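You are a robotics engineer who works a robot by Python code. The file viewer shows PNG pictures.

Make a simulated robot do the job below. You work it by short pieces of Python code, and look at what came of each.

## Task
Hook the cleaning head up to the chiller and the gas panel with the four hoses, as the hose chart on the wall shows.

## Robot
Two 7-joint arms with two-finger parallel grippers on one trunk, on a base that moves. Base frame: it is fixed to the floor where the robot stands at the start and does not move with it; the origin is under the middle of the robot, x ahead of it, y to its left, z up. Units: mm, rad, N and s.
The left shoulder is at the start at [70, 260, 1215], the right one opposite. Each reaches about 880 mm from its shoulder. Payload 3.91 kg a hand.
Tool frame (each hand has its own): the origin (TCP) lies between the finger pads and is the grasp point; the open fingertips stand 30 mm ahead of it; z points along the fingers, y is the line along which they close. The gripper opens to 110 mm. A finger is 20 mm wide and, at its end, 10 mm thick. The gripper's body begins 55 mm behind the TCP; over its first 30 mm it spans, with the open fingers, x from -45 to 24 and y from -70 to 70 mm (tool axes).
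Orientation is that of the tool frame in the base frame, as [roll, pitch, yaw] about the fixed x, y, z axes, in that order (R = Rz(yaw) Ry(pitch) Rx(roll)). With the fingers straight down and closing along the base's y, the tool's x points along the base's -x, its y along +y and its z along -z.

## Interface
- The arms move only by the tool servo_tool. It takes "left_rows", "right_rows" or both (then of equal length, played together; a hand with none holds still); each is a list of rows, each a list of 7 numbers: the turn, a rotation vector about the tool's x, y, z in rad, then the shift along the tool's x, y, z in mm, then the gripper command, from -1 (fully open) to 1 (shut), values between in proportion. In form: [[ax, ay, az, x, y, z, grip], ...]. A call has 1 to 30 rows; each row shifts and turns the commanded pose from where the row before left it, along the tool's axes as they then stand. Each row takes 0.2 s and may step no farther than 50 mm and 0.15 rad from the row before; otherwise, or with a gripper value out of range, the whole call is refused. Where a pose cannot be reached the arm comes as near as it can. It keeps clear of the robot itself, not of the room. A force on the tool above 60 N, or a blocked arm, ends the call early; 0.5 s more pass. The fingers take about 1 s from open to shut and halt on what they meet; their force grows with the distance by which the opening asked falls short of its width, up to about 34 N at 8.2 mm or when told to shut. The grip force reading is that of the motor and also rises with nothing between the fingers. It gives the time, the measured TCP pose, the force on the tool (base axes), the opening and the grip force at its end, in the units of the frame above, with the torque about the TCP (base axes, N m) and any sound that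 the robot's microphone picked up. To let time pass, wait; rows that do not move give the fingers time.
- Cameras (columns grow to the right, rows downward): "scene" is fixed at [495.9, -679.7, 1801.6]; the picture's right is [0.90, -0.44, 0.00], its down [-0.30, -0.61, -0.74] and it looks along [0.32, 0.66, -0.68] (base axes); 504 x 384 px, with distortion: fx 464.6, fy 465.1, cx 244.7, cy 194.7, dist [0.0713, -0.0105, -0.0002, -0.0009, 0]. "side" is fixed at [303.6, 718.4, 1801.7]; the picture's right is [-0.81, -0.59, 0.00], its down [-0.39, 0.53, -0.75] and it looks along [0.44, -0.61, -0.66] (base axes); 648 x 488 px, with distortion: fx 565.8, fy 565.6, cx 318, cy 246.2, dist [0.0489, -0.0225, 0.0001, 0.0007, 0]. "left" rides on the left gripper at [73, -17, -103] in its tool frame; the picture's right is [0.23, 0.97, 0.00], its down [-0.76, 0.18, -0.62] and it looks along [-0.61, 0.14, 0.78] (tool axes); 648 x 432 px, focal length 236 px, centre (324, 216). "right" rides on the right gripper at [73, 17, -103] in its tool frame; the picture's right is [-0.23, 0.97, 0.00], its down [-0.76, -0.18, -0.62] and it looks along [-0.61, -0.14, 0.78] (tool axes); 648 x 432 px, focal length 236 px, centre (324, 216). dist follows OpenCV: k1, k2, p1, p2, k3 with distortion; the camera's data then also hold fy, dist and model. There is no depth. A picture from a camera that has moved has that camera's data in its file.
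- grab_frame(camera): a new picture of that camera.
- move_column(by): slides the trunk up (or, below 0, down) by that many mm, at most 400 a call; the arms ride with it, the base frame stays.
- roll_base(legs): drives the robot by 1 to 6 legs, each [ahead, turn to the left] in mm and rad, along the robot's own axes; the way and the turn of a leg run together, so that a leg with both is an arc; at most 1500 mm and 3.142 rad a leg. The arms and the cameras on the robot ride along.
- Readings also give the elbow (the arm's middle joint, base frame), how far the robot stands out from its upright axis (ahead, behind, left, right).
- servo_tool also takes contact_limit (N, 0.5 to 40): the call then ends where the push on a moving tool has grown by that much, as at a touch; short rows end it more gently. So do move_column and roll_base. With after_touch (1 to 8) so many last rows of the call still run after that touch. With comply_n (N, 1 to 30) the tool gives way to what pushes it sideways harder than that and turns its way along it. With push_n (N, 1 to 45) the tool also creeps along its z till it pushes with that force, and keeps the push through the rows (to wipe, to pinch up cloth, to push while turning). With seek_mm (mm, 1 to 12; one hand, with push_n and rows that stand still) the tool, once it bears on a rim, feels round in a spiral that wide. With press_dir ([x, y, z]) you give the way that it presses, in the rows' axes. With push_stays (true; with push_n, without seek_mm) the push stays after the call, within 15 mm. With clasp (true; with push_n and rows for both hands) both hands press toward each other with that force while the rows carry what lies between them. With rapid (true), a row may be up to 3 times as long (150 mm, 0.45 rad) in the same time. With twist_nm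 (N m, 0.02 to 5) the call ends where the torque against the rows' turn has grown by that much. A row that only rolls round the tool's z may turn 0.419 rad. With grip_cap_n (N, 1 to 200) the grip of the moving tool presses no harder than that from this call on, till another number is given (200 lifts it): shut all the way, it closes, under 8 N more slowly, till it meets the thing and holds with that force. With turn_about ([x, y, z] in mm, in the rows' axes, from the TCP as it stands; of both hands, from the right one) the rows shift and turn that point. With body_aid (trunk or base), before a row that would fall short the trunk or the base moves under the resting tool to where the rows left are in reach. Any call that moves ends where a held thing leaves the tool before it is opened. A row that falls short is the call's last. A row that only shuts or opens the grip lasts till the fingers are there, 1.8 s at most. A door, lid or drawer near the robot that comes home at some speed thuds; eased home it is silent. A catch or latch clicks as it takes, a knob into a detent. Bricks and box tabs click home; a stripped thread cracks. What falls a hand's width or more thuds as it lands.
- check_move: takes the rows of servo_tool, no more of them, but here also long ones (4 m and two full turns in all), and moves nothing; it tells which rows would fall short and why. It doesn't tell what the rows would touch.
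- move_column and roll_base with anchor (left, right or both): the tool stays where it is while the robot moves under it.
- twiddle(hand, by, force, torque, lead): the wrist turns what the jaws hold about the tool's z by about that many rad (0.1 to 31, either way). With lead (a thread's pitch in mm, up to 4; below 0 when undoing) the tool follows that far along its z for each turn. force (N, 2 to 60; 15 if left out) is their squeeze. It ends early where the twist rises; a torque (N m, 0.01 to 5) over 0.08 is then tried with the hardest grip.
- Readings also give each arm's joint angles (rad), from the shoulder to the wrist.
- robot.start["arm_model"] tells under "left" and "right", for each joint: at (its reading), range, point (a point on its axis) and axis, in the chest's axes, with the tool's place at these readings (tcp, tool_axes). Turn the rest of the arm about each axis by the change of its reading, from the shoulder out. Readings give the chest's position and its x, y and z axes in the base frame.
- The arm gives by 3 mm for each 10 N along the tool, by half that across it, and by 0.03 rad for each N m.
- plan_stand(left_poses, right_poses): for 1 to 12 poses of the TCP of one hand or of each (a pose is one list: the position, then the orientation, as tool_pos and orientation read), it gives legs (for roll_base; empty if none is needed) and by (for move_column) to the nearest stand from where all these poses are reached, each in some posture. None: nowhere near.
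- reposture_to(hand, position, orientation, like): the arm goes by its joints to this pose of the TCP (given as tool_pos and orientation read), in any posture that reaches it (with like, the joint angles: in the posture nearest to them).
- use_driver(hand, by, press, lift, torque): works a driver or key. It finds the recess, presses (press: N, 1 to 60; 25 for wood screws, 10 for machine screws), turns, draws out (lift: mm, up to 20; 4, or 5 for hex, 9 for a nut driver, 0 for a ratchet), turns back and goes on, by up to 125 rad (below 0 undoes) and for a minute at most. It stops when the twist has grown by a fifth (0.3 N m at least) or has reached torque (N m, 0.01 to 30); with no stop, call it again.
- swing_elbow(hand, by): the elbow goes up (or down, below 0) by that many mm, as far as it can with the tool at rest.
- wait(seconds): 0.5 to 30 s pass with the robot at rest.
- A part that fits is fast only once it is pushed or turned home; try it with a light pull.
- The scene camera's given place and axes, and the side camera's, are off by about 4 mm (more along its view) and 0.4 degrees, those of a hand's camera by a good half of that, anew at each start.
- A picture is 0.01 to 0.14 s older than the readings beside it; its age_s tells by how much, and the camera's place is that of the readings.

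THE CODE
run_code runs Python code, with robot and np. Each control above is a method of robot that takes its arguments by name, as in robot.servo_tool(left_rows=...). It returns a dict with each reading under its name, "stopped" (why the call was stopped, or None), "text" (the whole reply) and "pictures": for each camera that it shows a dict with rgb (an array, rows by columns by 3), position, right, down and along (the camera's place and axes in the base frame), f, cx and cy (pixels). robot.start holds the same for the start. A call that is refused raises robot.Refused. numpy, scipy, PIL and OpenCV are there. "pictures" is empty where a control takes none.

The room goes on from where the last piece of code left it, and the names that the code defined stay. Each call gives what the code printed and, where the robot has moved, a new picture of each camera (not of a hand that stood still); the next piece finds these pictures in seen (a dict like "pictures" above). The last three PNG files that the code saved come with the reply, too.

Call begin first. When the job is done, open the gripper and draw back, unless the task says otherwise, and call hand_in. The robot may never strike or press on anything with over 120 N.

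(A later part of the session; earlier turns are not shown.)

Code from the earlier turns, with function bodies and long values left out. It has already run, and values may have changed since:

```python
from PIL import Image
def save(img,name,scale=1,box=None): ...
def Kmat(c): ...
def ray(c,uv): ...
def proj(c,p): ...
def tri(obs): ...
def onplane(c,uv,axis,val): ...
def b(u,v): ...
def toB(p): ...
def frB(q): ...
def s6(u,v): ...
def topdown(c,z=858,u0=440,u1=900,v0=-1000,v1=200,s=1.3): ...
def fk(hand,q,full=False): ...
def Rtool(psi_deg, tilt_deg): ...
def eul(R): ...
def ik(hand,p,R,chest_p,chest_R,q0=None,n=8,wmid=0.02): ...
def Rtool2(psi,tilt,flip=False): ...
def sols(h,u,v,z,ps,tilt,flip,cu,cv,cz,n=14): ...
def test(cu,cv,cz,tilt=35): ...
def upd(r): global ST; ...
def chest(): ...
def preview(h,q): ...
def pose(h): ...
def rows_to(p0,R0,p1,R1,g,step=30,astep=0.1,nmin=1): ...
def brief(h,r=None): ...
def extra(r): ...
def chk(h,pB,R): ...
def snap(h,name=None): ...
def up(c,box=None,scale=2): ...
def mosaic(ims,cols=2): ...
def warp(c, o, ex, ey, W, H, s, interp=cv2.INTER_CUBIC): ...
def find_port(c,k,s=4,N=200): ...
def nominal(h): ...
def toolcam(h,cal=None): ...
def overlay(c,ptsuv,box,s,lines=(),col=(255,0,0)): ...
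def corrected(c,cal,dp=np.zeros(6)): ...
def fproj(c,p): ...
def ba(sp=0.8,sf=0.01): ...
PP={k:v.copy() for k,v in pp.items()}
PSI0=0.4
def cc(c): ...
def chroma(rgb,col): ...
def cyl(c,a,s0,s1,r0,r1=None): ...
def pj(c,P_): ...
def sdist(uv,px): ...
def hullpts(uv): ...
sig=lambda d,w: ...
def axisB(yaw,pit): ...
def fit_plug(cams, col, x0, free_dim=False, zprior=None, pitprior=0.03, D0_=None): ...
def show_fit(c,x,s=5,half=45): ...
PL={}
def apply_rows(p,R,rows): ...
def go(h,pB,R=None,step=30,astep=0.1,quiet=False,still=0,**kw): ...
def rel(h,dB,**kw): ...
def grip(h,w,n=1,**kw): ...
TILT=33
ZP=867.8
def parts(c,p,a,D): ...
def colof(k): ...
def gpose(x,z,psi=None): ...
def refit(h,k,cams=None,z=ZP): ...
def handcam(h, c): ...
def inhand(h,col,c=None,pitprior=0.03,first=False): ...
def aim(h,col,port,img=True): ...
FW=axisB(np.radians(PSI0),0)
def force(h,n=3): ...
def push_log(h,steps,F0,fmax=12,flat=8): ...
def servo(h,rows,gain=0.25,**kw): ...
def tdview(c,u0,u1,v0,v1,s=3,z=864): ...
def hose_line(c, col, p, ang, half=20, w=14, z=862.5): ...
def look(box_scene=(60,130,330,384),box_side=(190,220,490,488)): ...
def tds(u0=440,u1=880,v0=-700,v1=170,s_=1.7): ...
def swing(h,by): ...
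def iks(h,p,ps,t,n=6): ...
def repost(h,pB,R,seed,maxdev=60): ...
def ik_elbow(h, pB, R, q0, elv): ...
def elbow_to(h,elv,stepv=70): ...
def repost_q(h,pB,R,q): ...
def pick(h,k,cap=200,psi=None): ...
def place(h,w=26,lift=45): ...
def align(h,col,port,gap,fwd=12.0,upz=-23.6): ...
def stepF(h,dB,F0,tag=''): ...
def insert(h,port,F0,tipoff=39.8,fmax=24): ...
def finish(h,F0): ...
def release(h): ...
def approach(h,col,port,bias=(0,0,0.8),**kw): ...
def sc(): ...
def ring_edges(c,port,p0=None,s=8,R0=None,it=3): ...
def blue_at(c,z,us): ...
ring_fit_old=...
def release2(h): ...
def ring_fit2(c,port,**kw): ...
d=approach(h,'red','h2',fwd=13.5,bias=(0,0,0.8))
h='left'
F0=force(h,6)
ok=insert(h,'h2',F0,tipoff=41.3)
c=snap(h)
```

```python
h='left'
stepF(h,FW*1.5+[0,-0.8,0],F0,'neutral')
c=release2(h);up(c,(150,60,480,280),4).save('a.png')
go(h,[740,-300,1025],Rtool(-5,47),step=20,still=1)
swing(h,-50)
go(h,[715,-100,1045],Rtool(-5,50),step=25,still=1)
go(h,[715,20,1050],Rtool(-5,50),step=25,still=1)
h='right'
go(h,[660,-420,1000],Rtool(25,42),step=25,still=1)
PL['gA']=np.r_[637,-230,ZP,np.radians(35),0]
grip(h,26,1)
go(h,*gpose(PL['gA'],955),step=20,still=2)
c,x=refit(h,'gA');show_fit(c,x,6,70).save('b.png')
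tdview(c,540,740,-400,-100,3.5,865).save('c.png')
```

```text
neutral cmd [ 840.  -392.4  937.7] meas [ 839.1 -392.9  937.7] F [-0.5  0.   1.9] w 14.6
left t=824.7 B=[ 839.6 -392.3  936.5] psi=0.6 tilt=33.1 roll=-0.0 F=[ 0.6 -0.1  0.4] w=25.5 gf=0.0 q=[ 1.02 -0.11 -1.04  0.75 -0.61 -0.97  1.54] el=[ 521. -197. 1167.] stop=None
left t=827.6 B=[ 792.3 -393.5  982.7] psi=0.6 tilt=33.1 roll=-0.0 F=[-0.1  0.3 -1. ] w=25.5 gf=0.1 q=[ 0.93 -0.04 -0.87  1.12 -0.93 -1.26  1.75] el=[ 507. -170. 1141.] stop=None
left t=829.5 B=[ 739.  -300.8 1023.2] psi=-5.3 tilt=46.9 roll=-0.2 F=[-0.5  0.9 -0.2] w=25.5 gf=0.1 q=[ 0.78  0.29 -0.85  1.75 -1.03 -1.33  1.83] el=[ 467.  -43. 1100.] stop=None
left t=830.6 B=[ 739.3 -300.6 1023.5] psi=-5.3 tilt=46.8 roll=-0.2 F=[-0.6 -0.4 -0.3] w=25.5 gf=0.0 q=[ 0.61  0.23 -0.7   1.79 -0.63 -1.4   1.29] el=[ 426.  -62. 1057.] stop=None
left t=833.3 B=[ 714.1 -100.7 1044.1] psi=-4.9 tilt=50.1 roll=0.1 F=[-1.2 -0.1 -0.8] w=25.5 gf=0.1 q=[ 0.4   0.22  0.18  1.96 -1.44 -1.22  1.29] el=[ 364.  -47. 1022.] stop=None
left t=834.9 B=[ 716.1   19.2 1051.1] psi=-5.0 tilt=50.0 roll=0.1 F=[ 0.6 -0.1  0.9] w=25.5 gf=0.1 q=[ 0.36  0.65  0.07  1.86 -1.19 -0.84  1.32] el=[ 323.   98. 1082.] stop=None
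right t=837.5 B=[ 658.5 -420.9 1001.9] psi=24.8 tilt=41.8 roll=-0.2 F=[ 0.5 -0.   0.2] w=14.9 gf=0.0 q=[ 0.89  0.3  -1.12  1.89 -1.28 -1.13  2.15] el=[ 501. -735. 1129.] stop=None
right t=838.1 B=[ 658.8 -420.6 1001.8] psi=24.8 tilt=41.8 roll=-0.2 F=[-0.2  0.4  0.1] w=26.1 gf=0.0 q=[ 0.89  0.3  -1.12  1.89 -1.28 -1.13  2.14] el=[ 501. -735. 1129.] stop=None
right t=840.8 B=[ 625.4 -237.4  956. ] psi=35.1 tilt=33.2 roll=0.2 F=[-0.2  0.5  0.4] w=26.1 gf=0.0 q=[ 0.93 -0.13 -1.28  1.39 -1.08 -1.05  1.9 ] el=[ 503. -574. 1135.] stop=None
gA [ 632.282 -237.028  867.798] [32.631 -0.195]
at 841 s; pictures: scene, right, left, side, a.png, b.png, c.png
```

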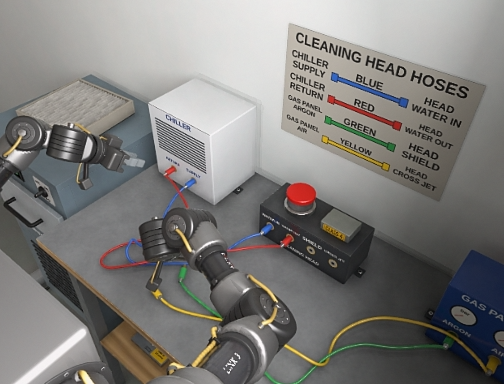

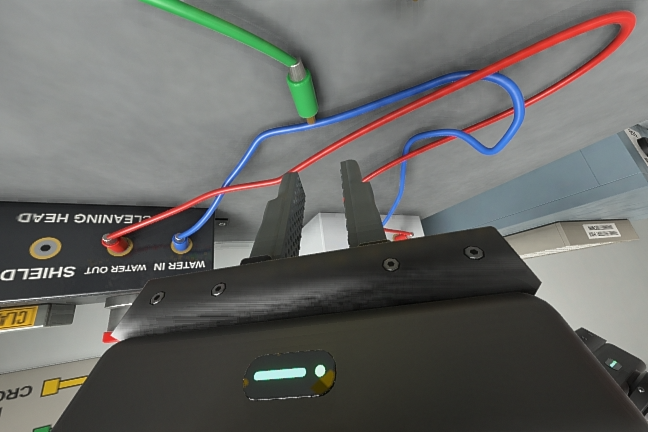

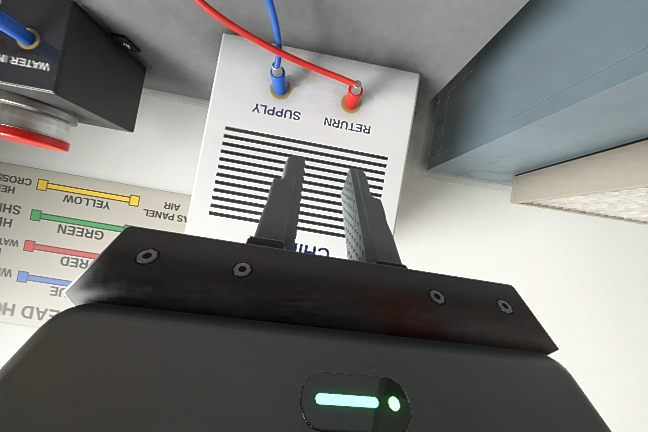

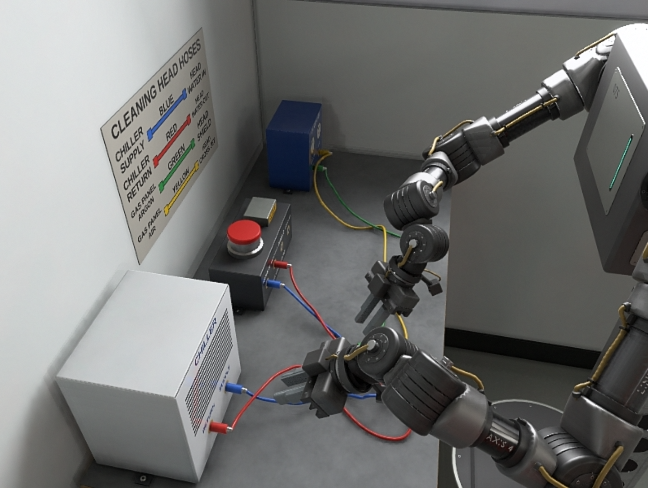

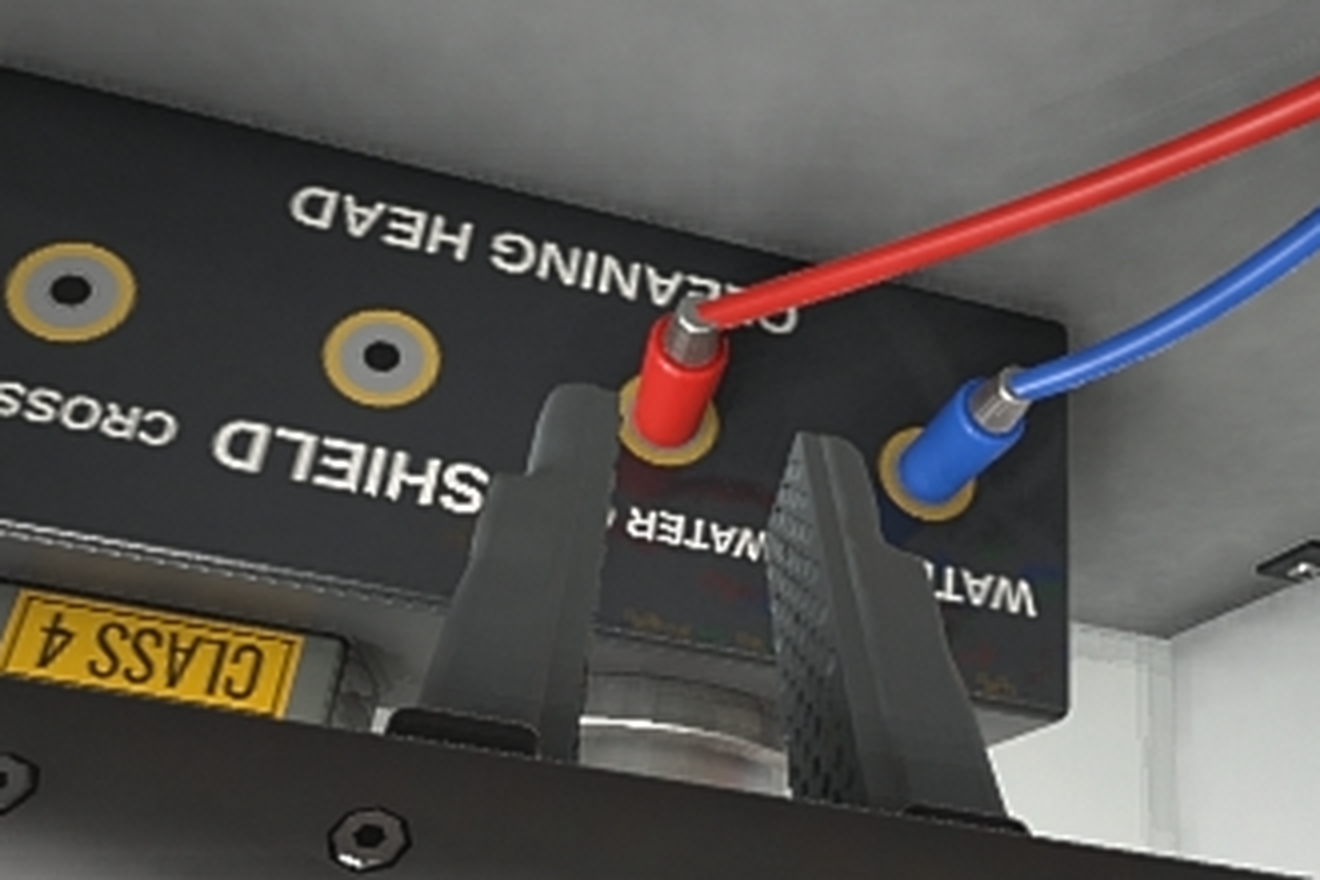

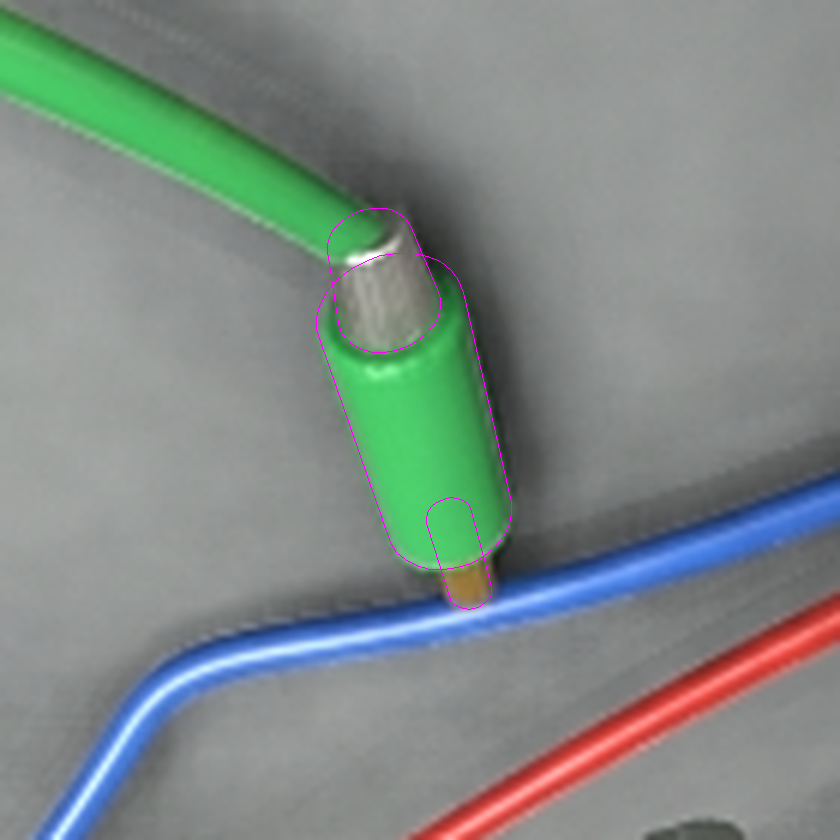

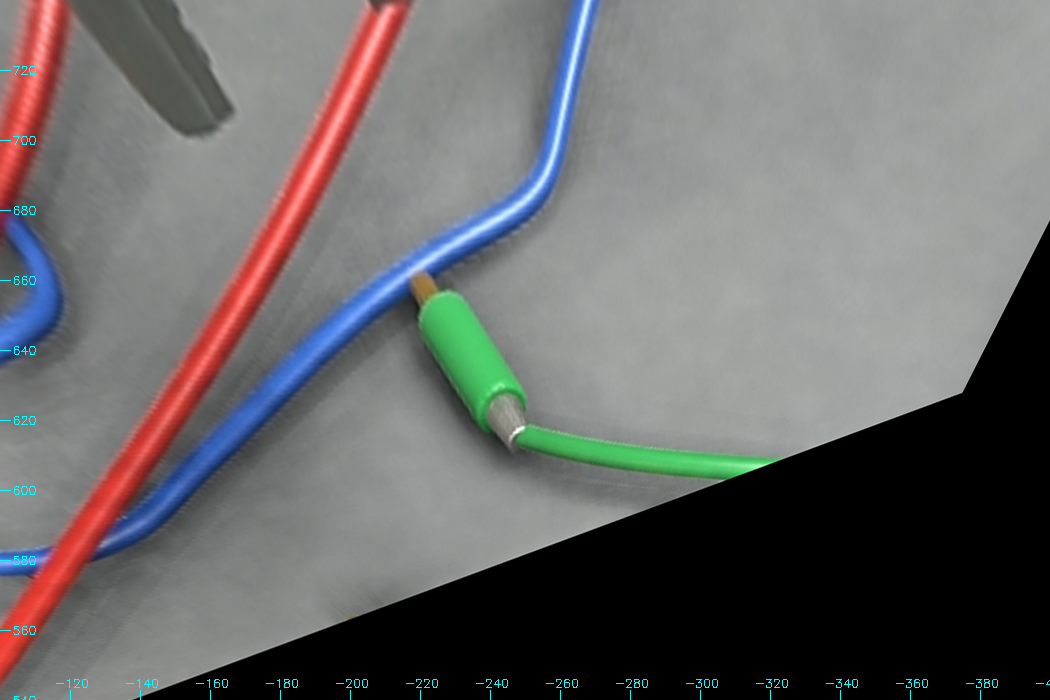

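```python
h='right'
go(h,*gpose(PL['gA'],918),step=12,still=3)
c,x=refit(h,'gA');show_fit(c,x,6,70).save('a.png')
ok=pick(h,'gA');print(ok)
if ok:
    r=rel(h,[-6,-4,30],step=6,still=2,contact_limit=6)
    c,x=inhand(h,'green');show_fit(c,x,7,50).save('b.png')
    if not r['stopped']: r=go(h,[650,-320,975],Rtool(25,38),step=15,contact_limit=6)
    if not r['stopped']: r=go(h,[740,-440,975],Rtool(8,40),step=15,contact_limit=6,still=1)
    tds(v0=-900,v1=-50,s_=1.7)
```

```text
right t=842.2 B=[ 621.5 -242.8  917.9] psi=32.8 tilt=33.1 roll=0.1 F=[0.2 0.1 1.5] w=26.1 gf=0.1 q=[ 0.91 -0.1  -1.39  1.36 -0.92 -1.03  1.86] el=[ 500. -583. 1123.] stop=None
gA [ 630.855 -236.279  867.797] [32.516 -0.497]
right t=844.7 B=[ 621.2 -242.3  891.4] psi=32.4 tilt=32.9 roll=0.2 F=[0.6 0.7 0.1] w=26.1 gf=0.0 q=[ 0.89 -0.1  -1.46  1.31 -0.78 -1.    1.79] el=[ 494. -582. 1118.] stop=None
right t=845.7 B=[ 621.5 -242.1  891.2] psi=32.4 tilt=32.9 roll=0.2 F=[-0.6  0.2 -0.3] w=14.5 gf=34.0 q=[ 0.89 -0.1  -1.46  1.31 -0.78 -1.    1.79] el=[ 495. -582. 1115.] stop=None
True
right t=847.5 B=[ 612.1 -247.2  922. ] psi=32.3 tilt=32.9 roll=0.2 F=[ 1.  -0.8 -0.2] w=14.5 gf=34.4 q=[ 0.89 -0.09 -1.37  1.4  -0.96 -1.07  1.89] el=[ 497. -583. 1118.] stop=None
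in hand: fwd 10.5 lat -1.1 up -23.7 dyaw -4.3 pitch -1.4
right t=851.9 B=[ 648.5 -320.9  976. ] psi=25.0 tilt=38.2 roll=-0.2 F=[0.6 1.1 1.1] w=14.5 gf=34.3 q=[ 0.88  0.04 -1.18  1.62 -1.22 -1.2   2.09] el=[ 503. -637. 1118.] stop=None
right t=858.4 B=[ 740.4 -439.8  974.1] psi=8.0 tilt=40.1 roll=-0.0 F=[0.5 0.3 0.3] w=14.5 gf=34.1 q=[ 0.94  0.25 -1.14  1.56 -1.05 -1.16  2.07] el=[ 511. -714. 1138.] stop=None
at 858 s; pictures: scene, right, side, a.png, b.png, c.png
```

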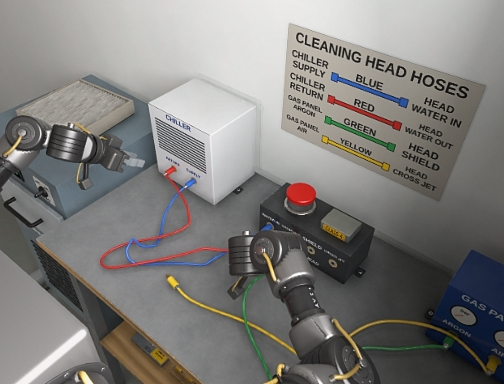

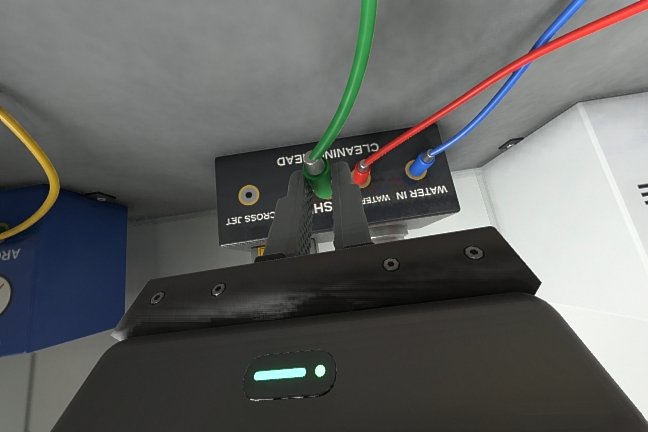

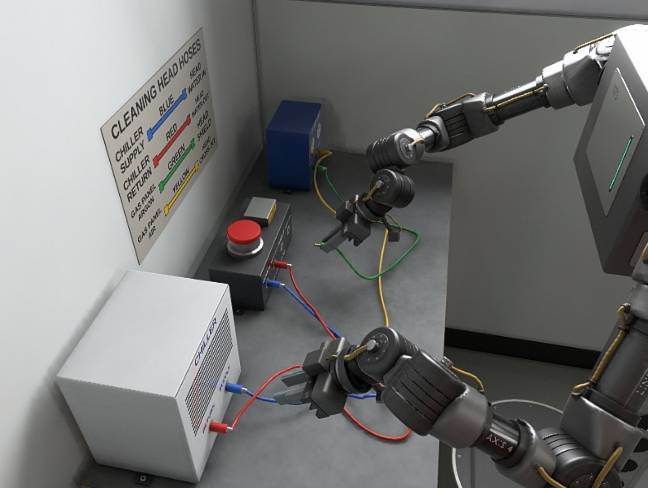

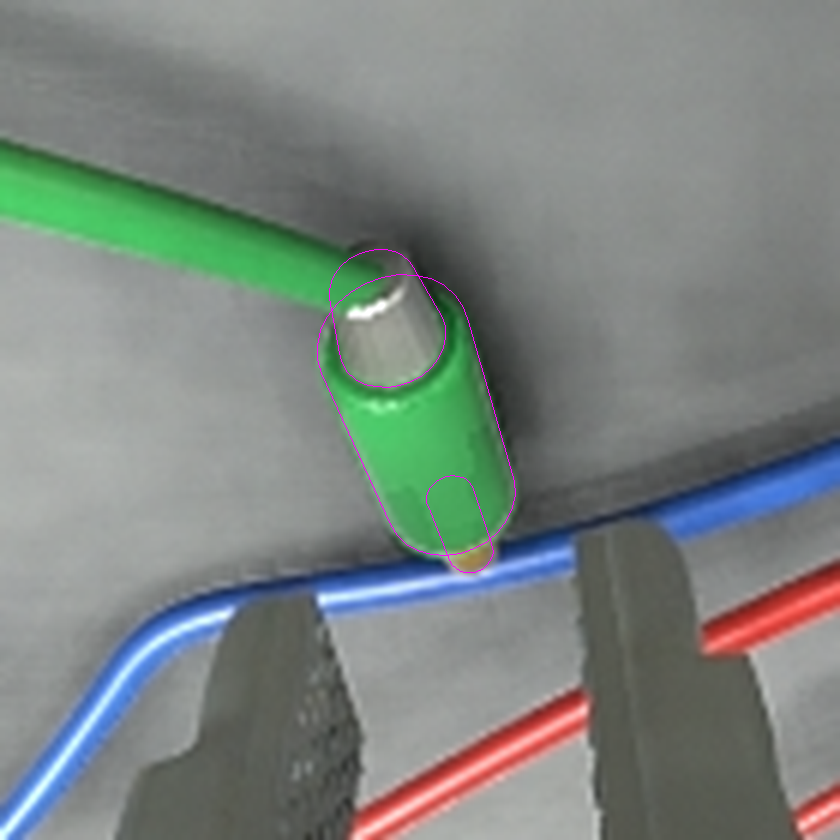

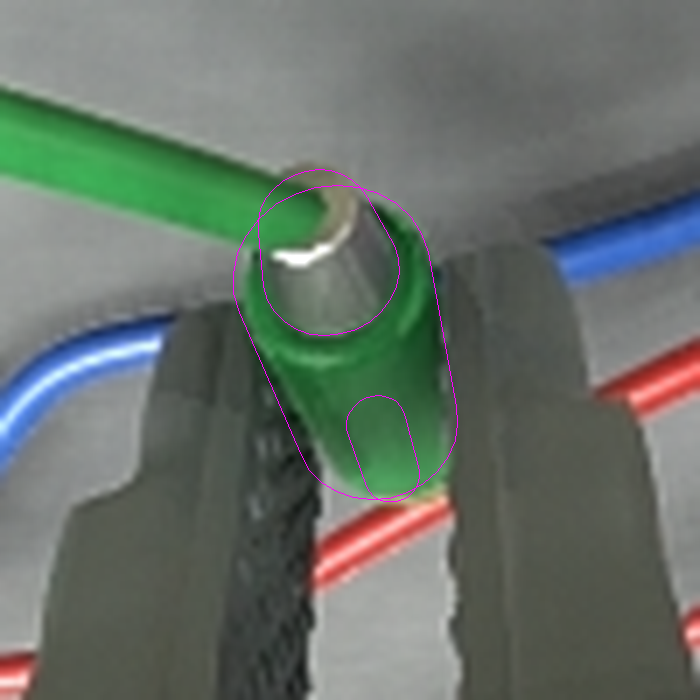

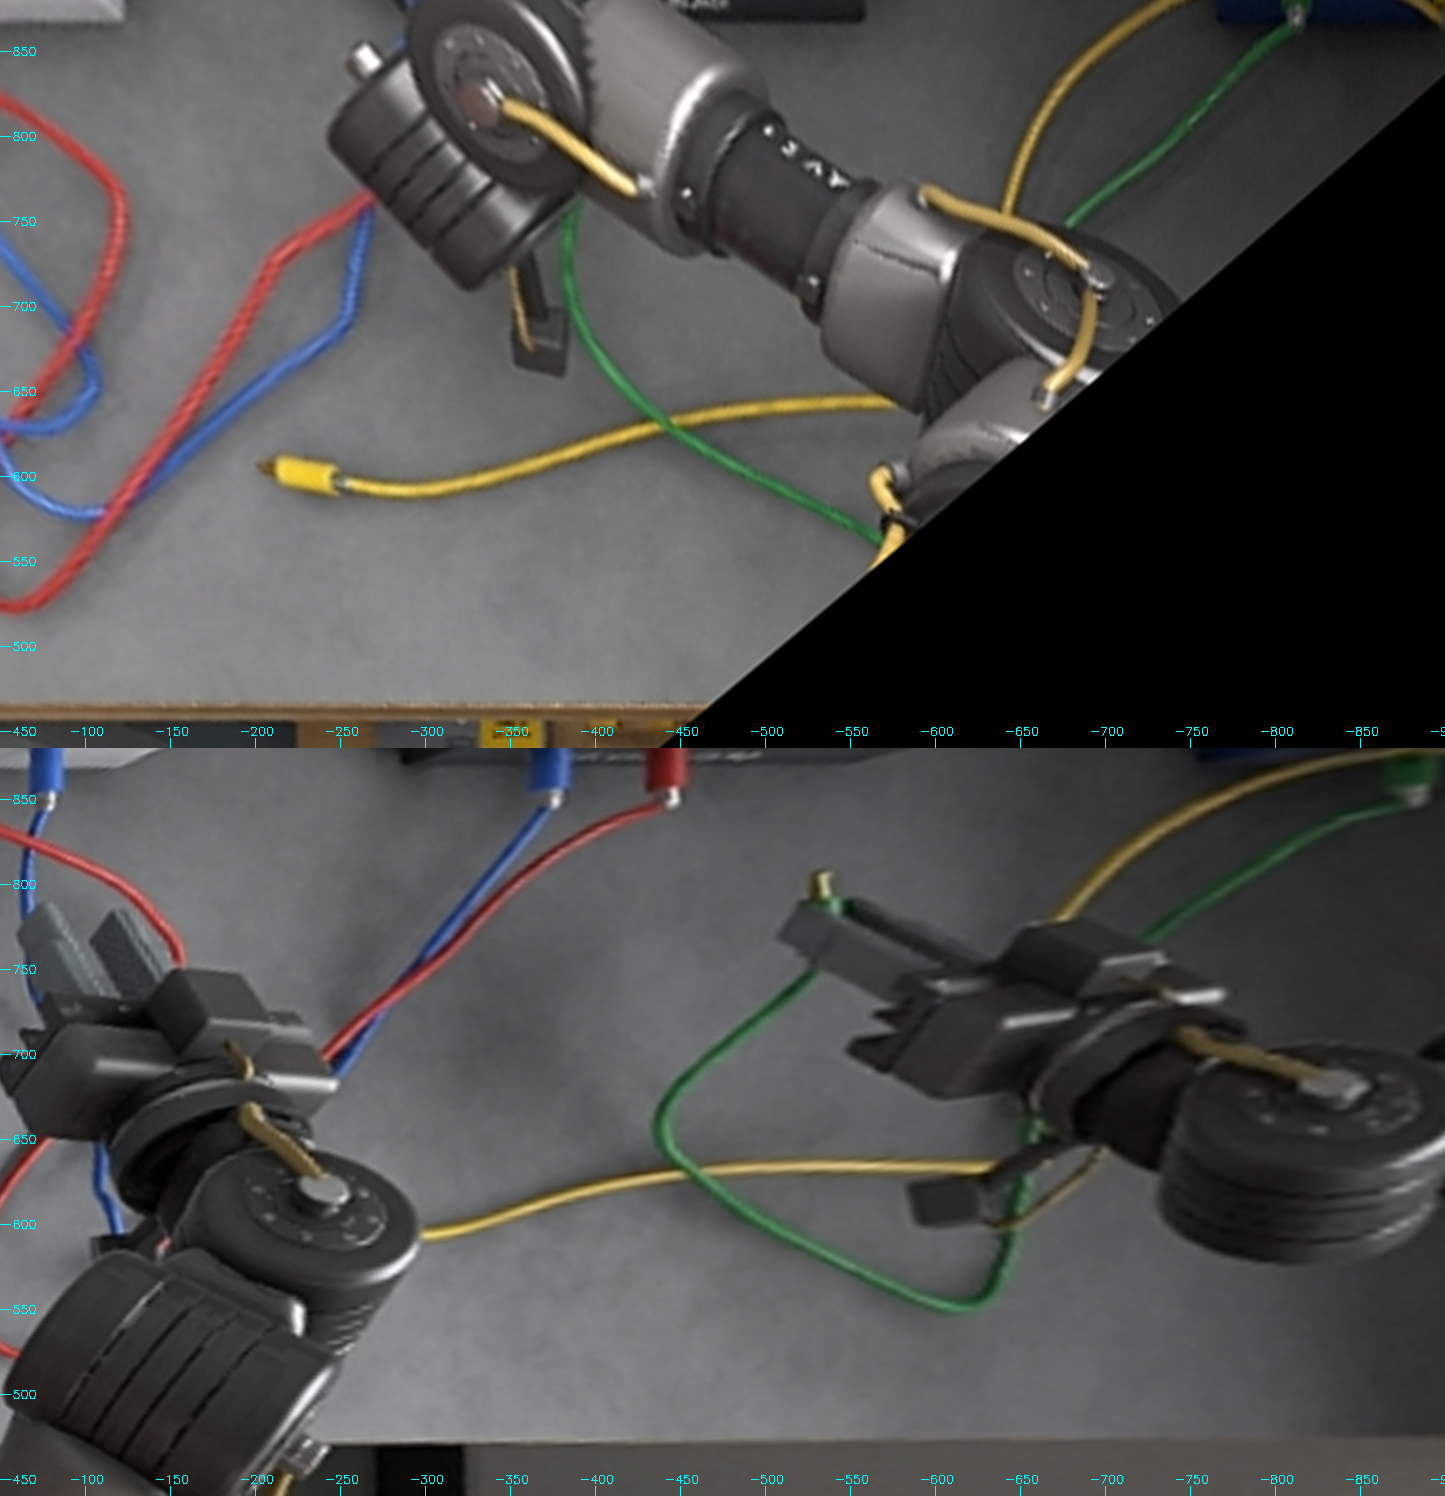

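```python
h='right'
swing(h,-50)
r=go(h,[805,PP['h3'][1],938],Rtool(PSI0,TILT),step=10,astep=0.06,contact_limit=6,still=3)
c,x=inhand(h,'green');show_fit(c,x,7,50).save('b.png')
ring_edges(c,'h4')
if not r['stopped']:
    d=approach(h,'green','h3',fwd=11.5,bias=(0,0,0.3));print(d);brief(h)
```

```text
right t=859.4 B=[ 740.7 -439.7  973.4] psi=8.0 tilt=40.1 roll=-0.0 F=[-0.6  0.4 -0.7] w=14.5 gf=34.4 q=[ 0.75  0.2  -0.89  1.58 -0.9  -1.28  1.7 ] el=[ 475. -705. 1090.] stop=None
right t=863.2 B=[ 804.2 -454.6  939.4] psi=0.3 tilt=33.3 roll=0.0 F=[-0.4  0.1 -0.6] w=14.5 gf=33.9 q=[ 0.86  0.12 -0.89  1.18 -0.78 -1.16  1.61] el=[ 504. -672. 1119.] stop=None
in hand: fwd 11.2 lat -1.1 up -23.7 dyaw -4.0 pitch -0.6
h4 [ 870.499 -520.574  913.607] R 10.42 n 90
  template [ 870.063 -457.431  913.585]
h3 [ 870.063 -457.274  913.657] R 10.4 n 35
port seen [ 870.063 -457.274  913.657] tip [ 844.555 -455.623  914.75 ] d [25.509 -1.721 -1.093]
  template [ 870.063 -457.631  912.785]
h3 [ 870.063 -457.483  912.876] R 10.4 n 29
port seen [ 870.063 -457.483  912.876] tip [ 860.063 -457.344  913.957] d [10.    -0.181 -1.081]
  template [ 870.063 -457.431  913.385]
h3 [ 870.063 -457.129  913.615] R 10.4 n 29
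port seen [ 870.063 -457.129  913.615] tip [ 864.063 -457.525  913.176] d [6.    0.355 0.44 ]
[-0.     0.355  0.74 ]
right t=866.0 B=[ 825.3 -458.2  937.2] psi=0.3 tilt=33.3 roll=-0.1 F=[-1.  -0.3 -0.1] w=14.5 gf=34.0 q=[ 0.9   0.11 -0.92  1.08 -0.73 -1.09  1.56] el=[ 510. -665. 1132.] stop=None
at 866 s; pictures: scene, right, side, b.png, a.png
```

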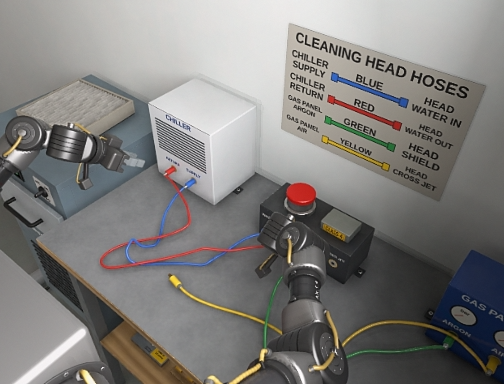

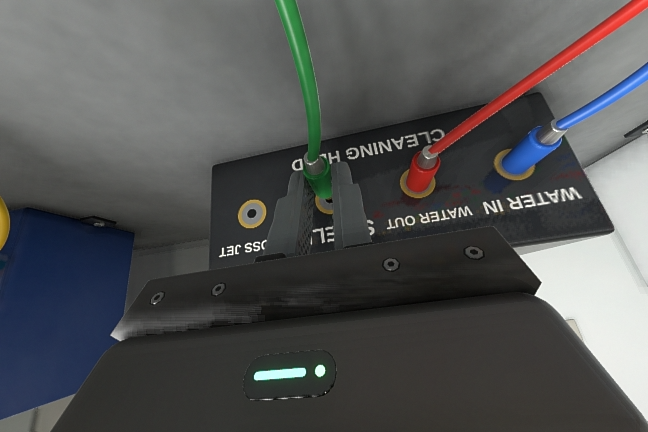

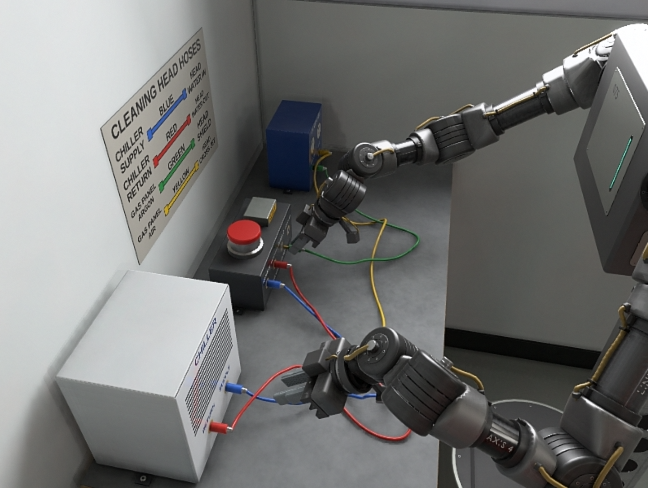

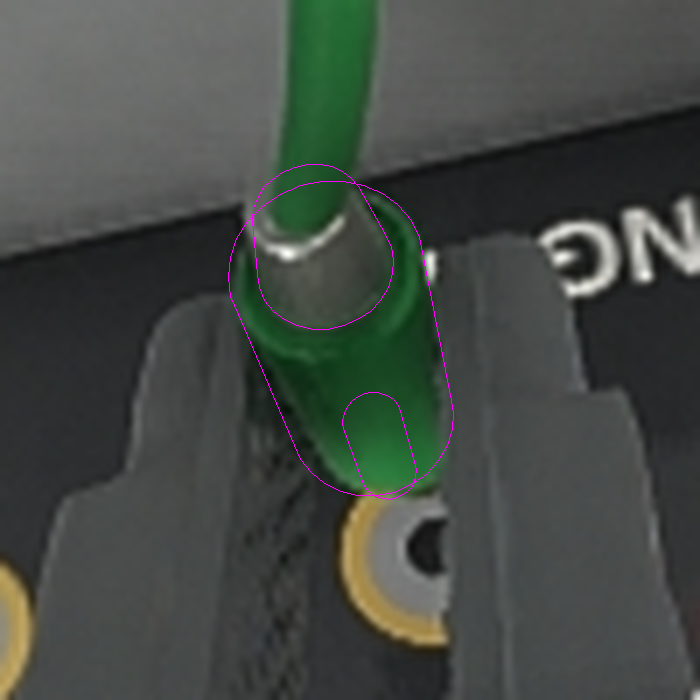

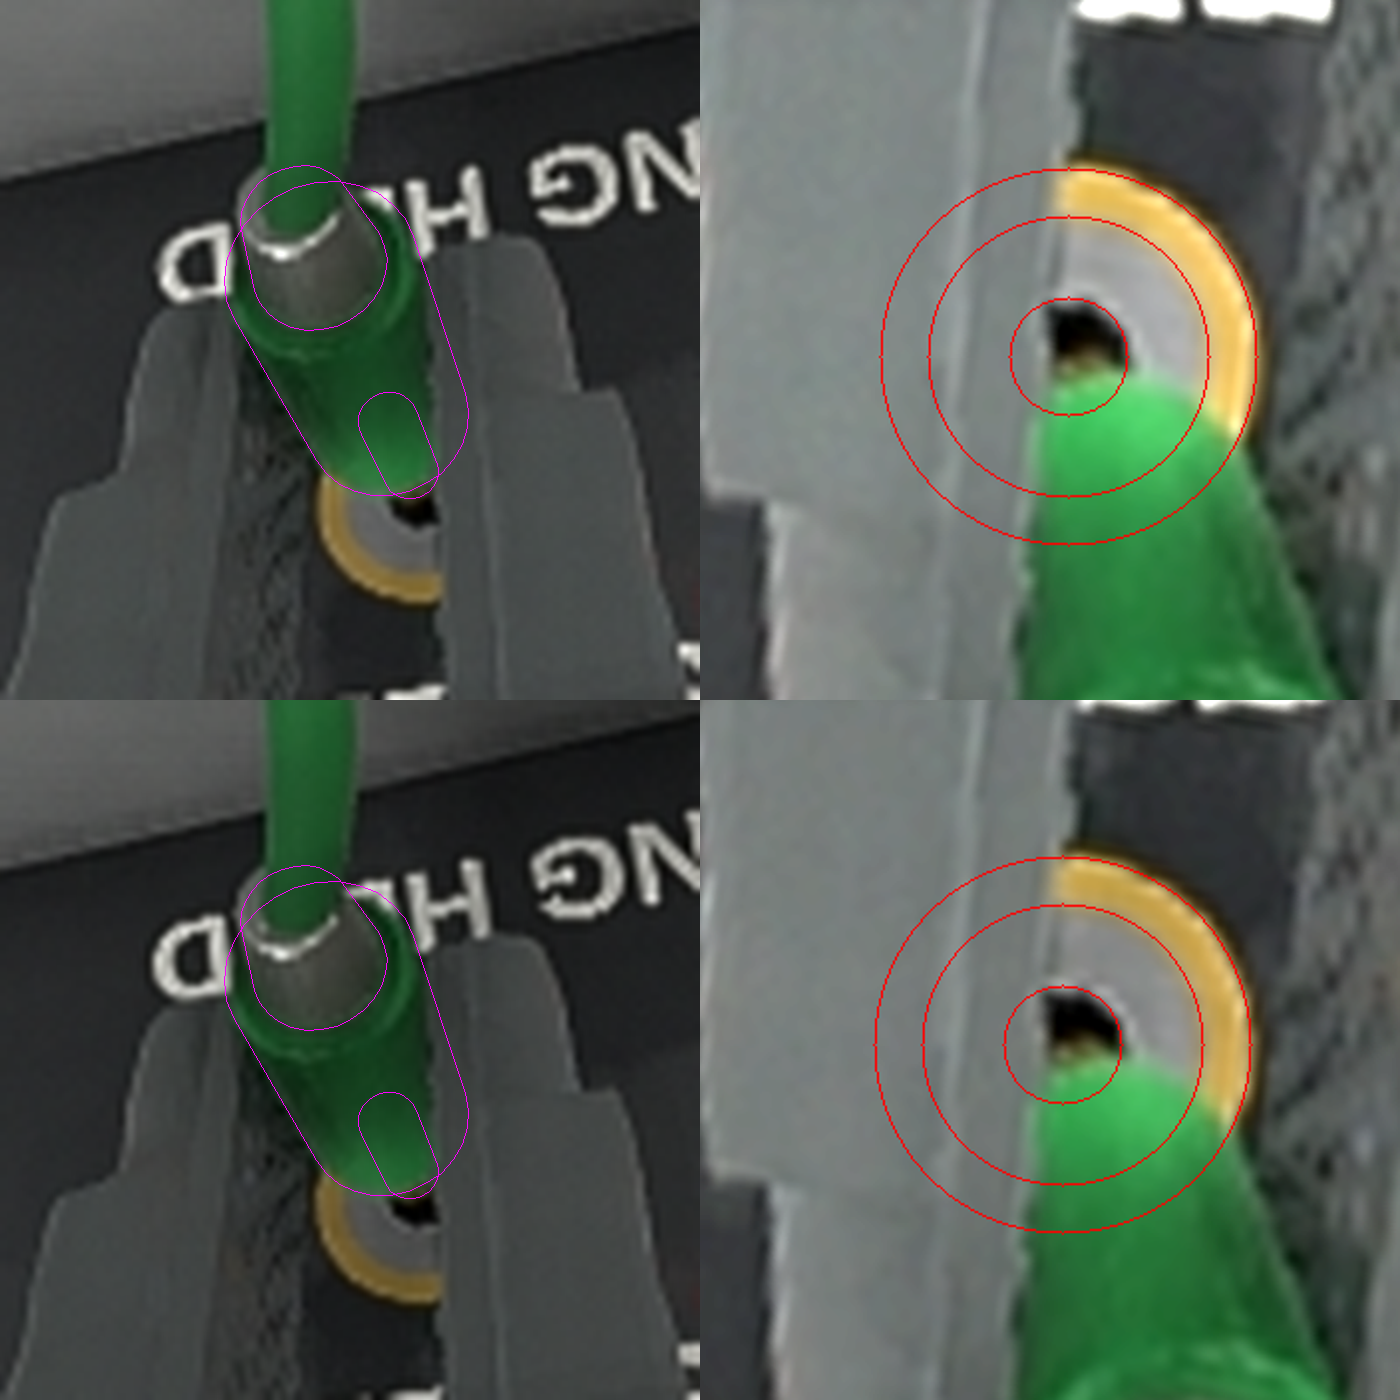

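```python
h='right'
rel(h,[0,0.4,0.7],step=2,still=3,gain=0,quiet=True)
F0=force(h,6);print(F0)
ok=insert(h,'h3',F0,tipoff=39.7)
if ok: held=finish(h,F0)
c=snap(h);up(c,(230,110,420,270),5).save('a.png')
```

```text
[ 0.701  0.345 -0.1  ]
0 cmd [ 825.8 -457.4  937.5] meas [ 826.4 -457.   937. ] F [ 0.   0.  -0.8] w 14.5
1 cmd [ 827.3 -457.4  937.5] meas [ 827.6 -458.   938.1] F [-0.6 -0.8 -0.8] w 14.5
2 cmd [ 828.8 -457.4  937.5] meas [ 829.9 -457.5  937.5] F [-0.5  0.2 -0.3] w 14.5
3 cmd [ 830.3 -457.4  937.5] meas [ 830.5 -457.7  937.6] F [-2.5  0.1  0.5] w 14.5
4 cmd [ 831.8 -457.4  937.5] meas [ 830.3 -457.3  938.1] F [-3.1  2.3  0.9] w 14.5
5 cmd [ 833.3 -457.   937.5] meas [ 833.3 -457.2  939.4] F [-2.4  0.7  0.2] w 14.5
6 cmd [ 834.8 -457.   937.5] meas [ 833.8 -457.2  939.3] F [-4.6  0.8  2. ] w 14.5
7 cmd [ 836.3 -457.   937.8] meas [ 834.9 -457.   937.5] F [-4.2  0.2 -0.1] w 14.5
8 cmd [ 837.8 -457.   937.8] meas [ 835.2 -456.7  939.1] F [-4.6  1.   1.4] w 14.5
9 cmd [ 839.3 -457.   937.8] meas [ 836.3 -457.   939. ] F [-6.8 -0.2  1. ] w 14.5
10 cmd [ 840.8 -456.9  937.8] meas [ 836.5 -458.5  937.8] F [-10.6  -0.4   0.5] w 14.5
11 cmd [ 842.3 -456.9  937.8] meas [ 836.8 -458.5  937.7] F [-10.5  -1.4   1.5] w 14.5
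12 cmd [ 843.8 -456.9  938. ] meas [ 838.2 -457.3  939.6] F [-12.2  -1.8   0.8] w 14.5
13 cmd [ 845.3 -457.2  938. ] meas [ 838.6 -457.8  938. ] F [-15.4  -1.   -0.1] w 14.5
  >> heard: snap
14 cmd [ 846.8 -457.2  938. ] meas [ 842.8 -457.8  939.4] F [-11.6  -0.7  -0.1] w 14.5
SNAP at depth 12.4
seat cmd [ 848.  -457.2  938. ] meas [ 842.7 -457.5  939.6] F [-13.9  -0.3  -0.5] w 14.5
seat cmd [ 849.2 -457.2  938. ] meas [ 842.7 -457.4  939.6] F [-14.7   0.4   1. ] w 14.5
seat cmd [ 850.4 -457.1  938. ] meas [ 842.7 -457.4  939.6] F [-16.2  -1.2   0.8] w 14.5
ease cmd [ 843.9 -457.2  938. ] meas [ 842.6 -457.5  939.4] F [-2.1  1.2  0.9] w 14.5
pull cmd [ 842.4 -457.2  938. ] meas [ 842.4 -457.5  939.2] F [ 1.8  2.4 -0.1] w 14.5
pull cmd [ 840.9 -457.2  938. ] meas [ 842.3 -457.6  939.1] F [5.3 2.5 0.8] w 14.5
held True
neutral cmd [ 843.4 -457.2  938. ] meas [ 842.4 -457.5  939.3] F [-2.9  0.6  0.4] w 14.5
at 894 s; pictures: scene, right, side, a.png
```

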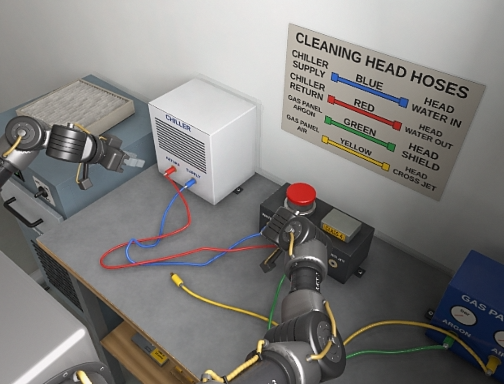

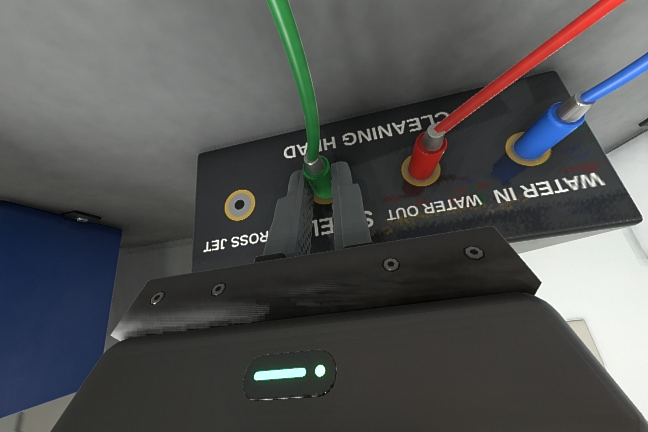

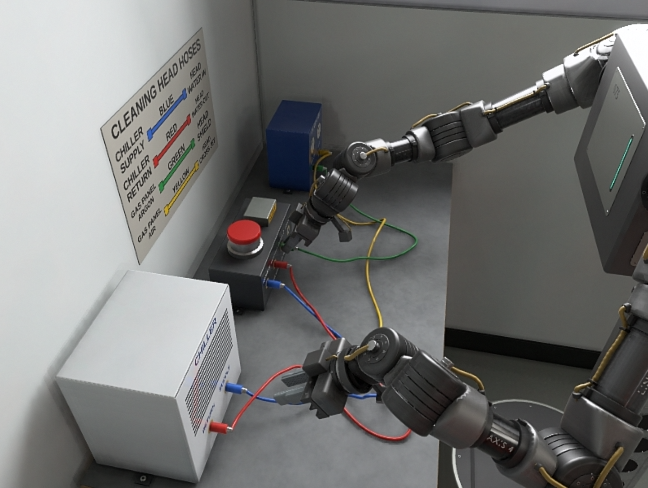

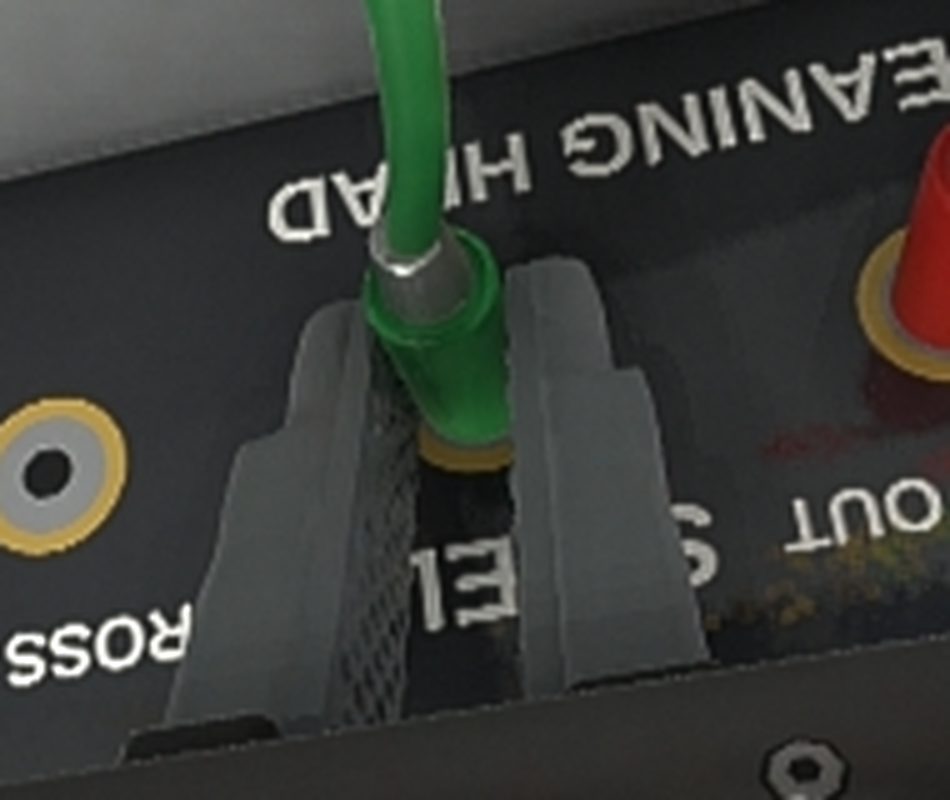

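```python
h='right'
c=release2(h);up(c,(180,60,600,280),3.3).save('a.png')
go(h,[680,-400,995],Rtool(30,38),step=20,still=1)
s,d_=tds(v0=-900,v1=-50,s_=1.7)
PL['yB']=np.r_[608,-230,ZP,np.radians(78),0]
go(h,*gpose(PL['yB'],955),step=20,astep=0.08,still=2)
c,x=refit(h,'yB');show_fit(c,x,6,70).save('b.png')
```

```text
right t=895.1 B=[ 843.4 -458.6  939.5] psi=0.5 tilt=33.2 roll=0.1 F=[-1.5  0.2 -0.3] w=25.2 gf=0.0 q=[ 0.94  0.08 -0.92  0.98 -0.69 -1.03  1.5 ] el=[ 521. -657. 1141.] stop=None
right t=898.0 B=[ 796.7 -457.   982.7] psi=0.5 tilt=33.3 roll=0.1 F=[ 0.9 -0.9  0.2] w=25.2 gf=0.1 q=[ 0.84  0.09 -0.71  1.27 -1.01 -1.29  1.68] el=[ 501. -666. 1117.] stop=None
right t=900.0 B=[ 681.3 -402.9  993.9] psi=30.0 tilt=38.0 roll=-0.1 F=[0.2 0.  0.7] w=25.2 gf=0.1 q=[ 0.68  0.13 -0.7   1.72 -1.39 -1.19  1.7 ] el=[ 461. -678. 1069.] stop=None
right t=902.8 B=[ 604.7 -239.2  954.6] psi=77.7 tilt=32.8 roll=0.2 F=[ 0.6 -0.9  0.8] w=25.2 gf=0.0 q=[ 0.85 -0.07 -1.04  1.36 -1.2  -0.69  1.08] el=[ 493. -597. 1111.] stop=None
yB [ 610.625 -240.052  867.802] [80.366  0.682]
at 903 s; pictures: scene, right, side, a.png, c.png, b.png
```

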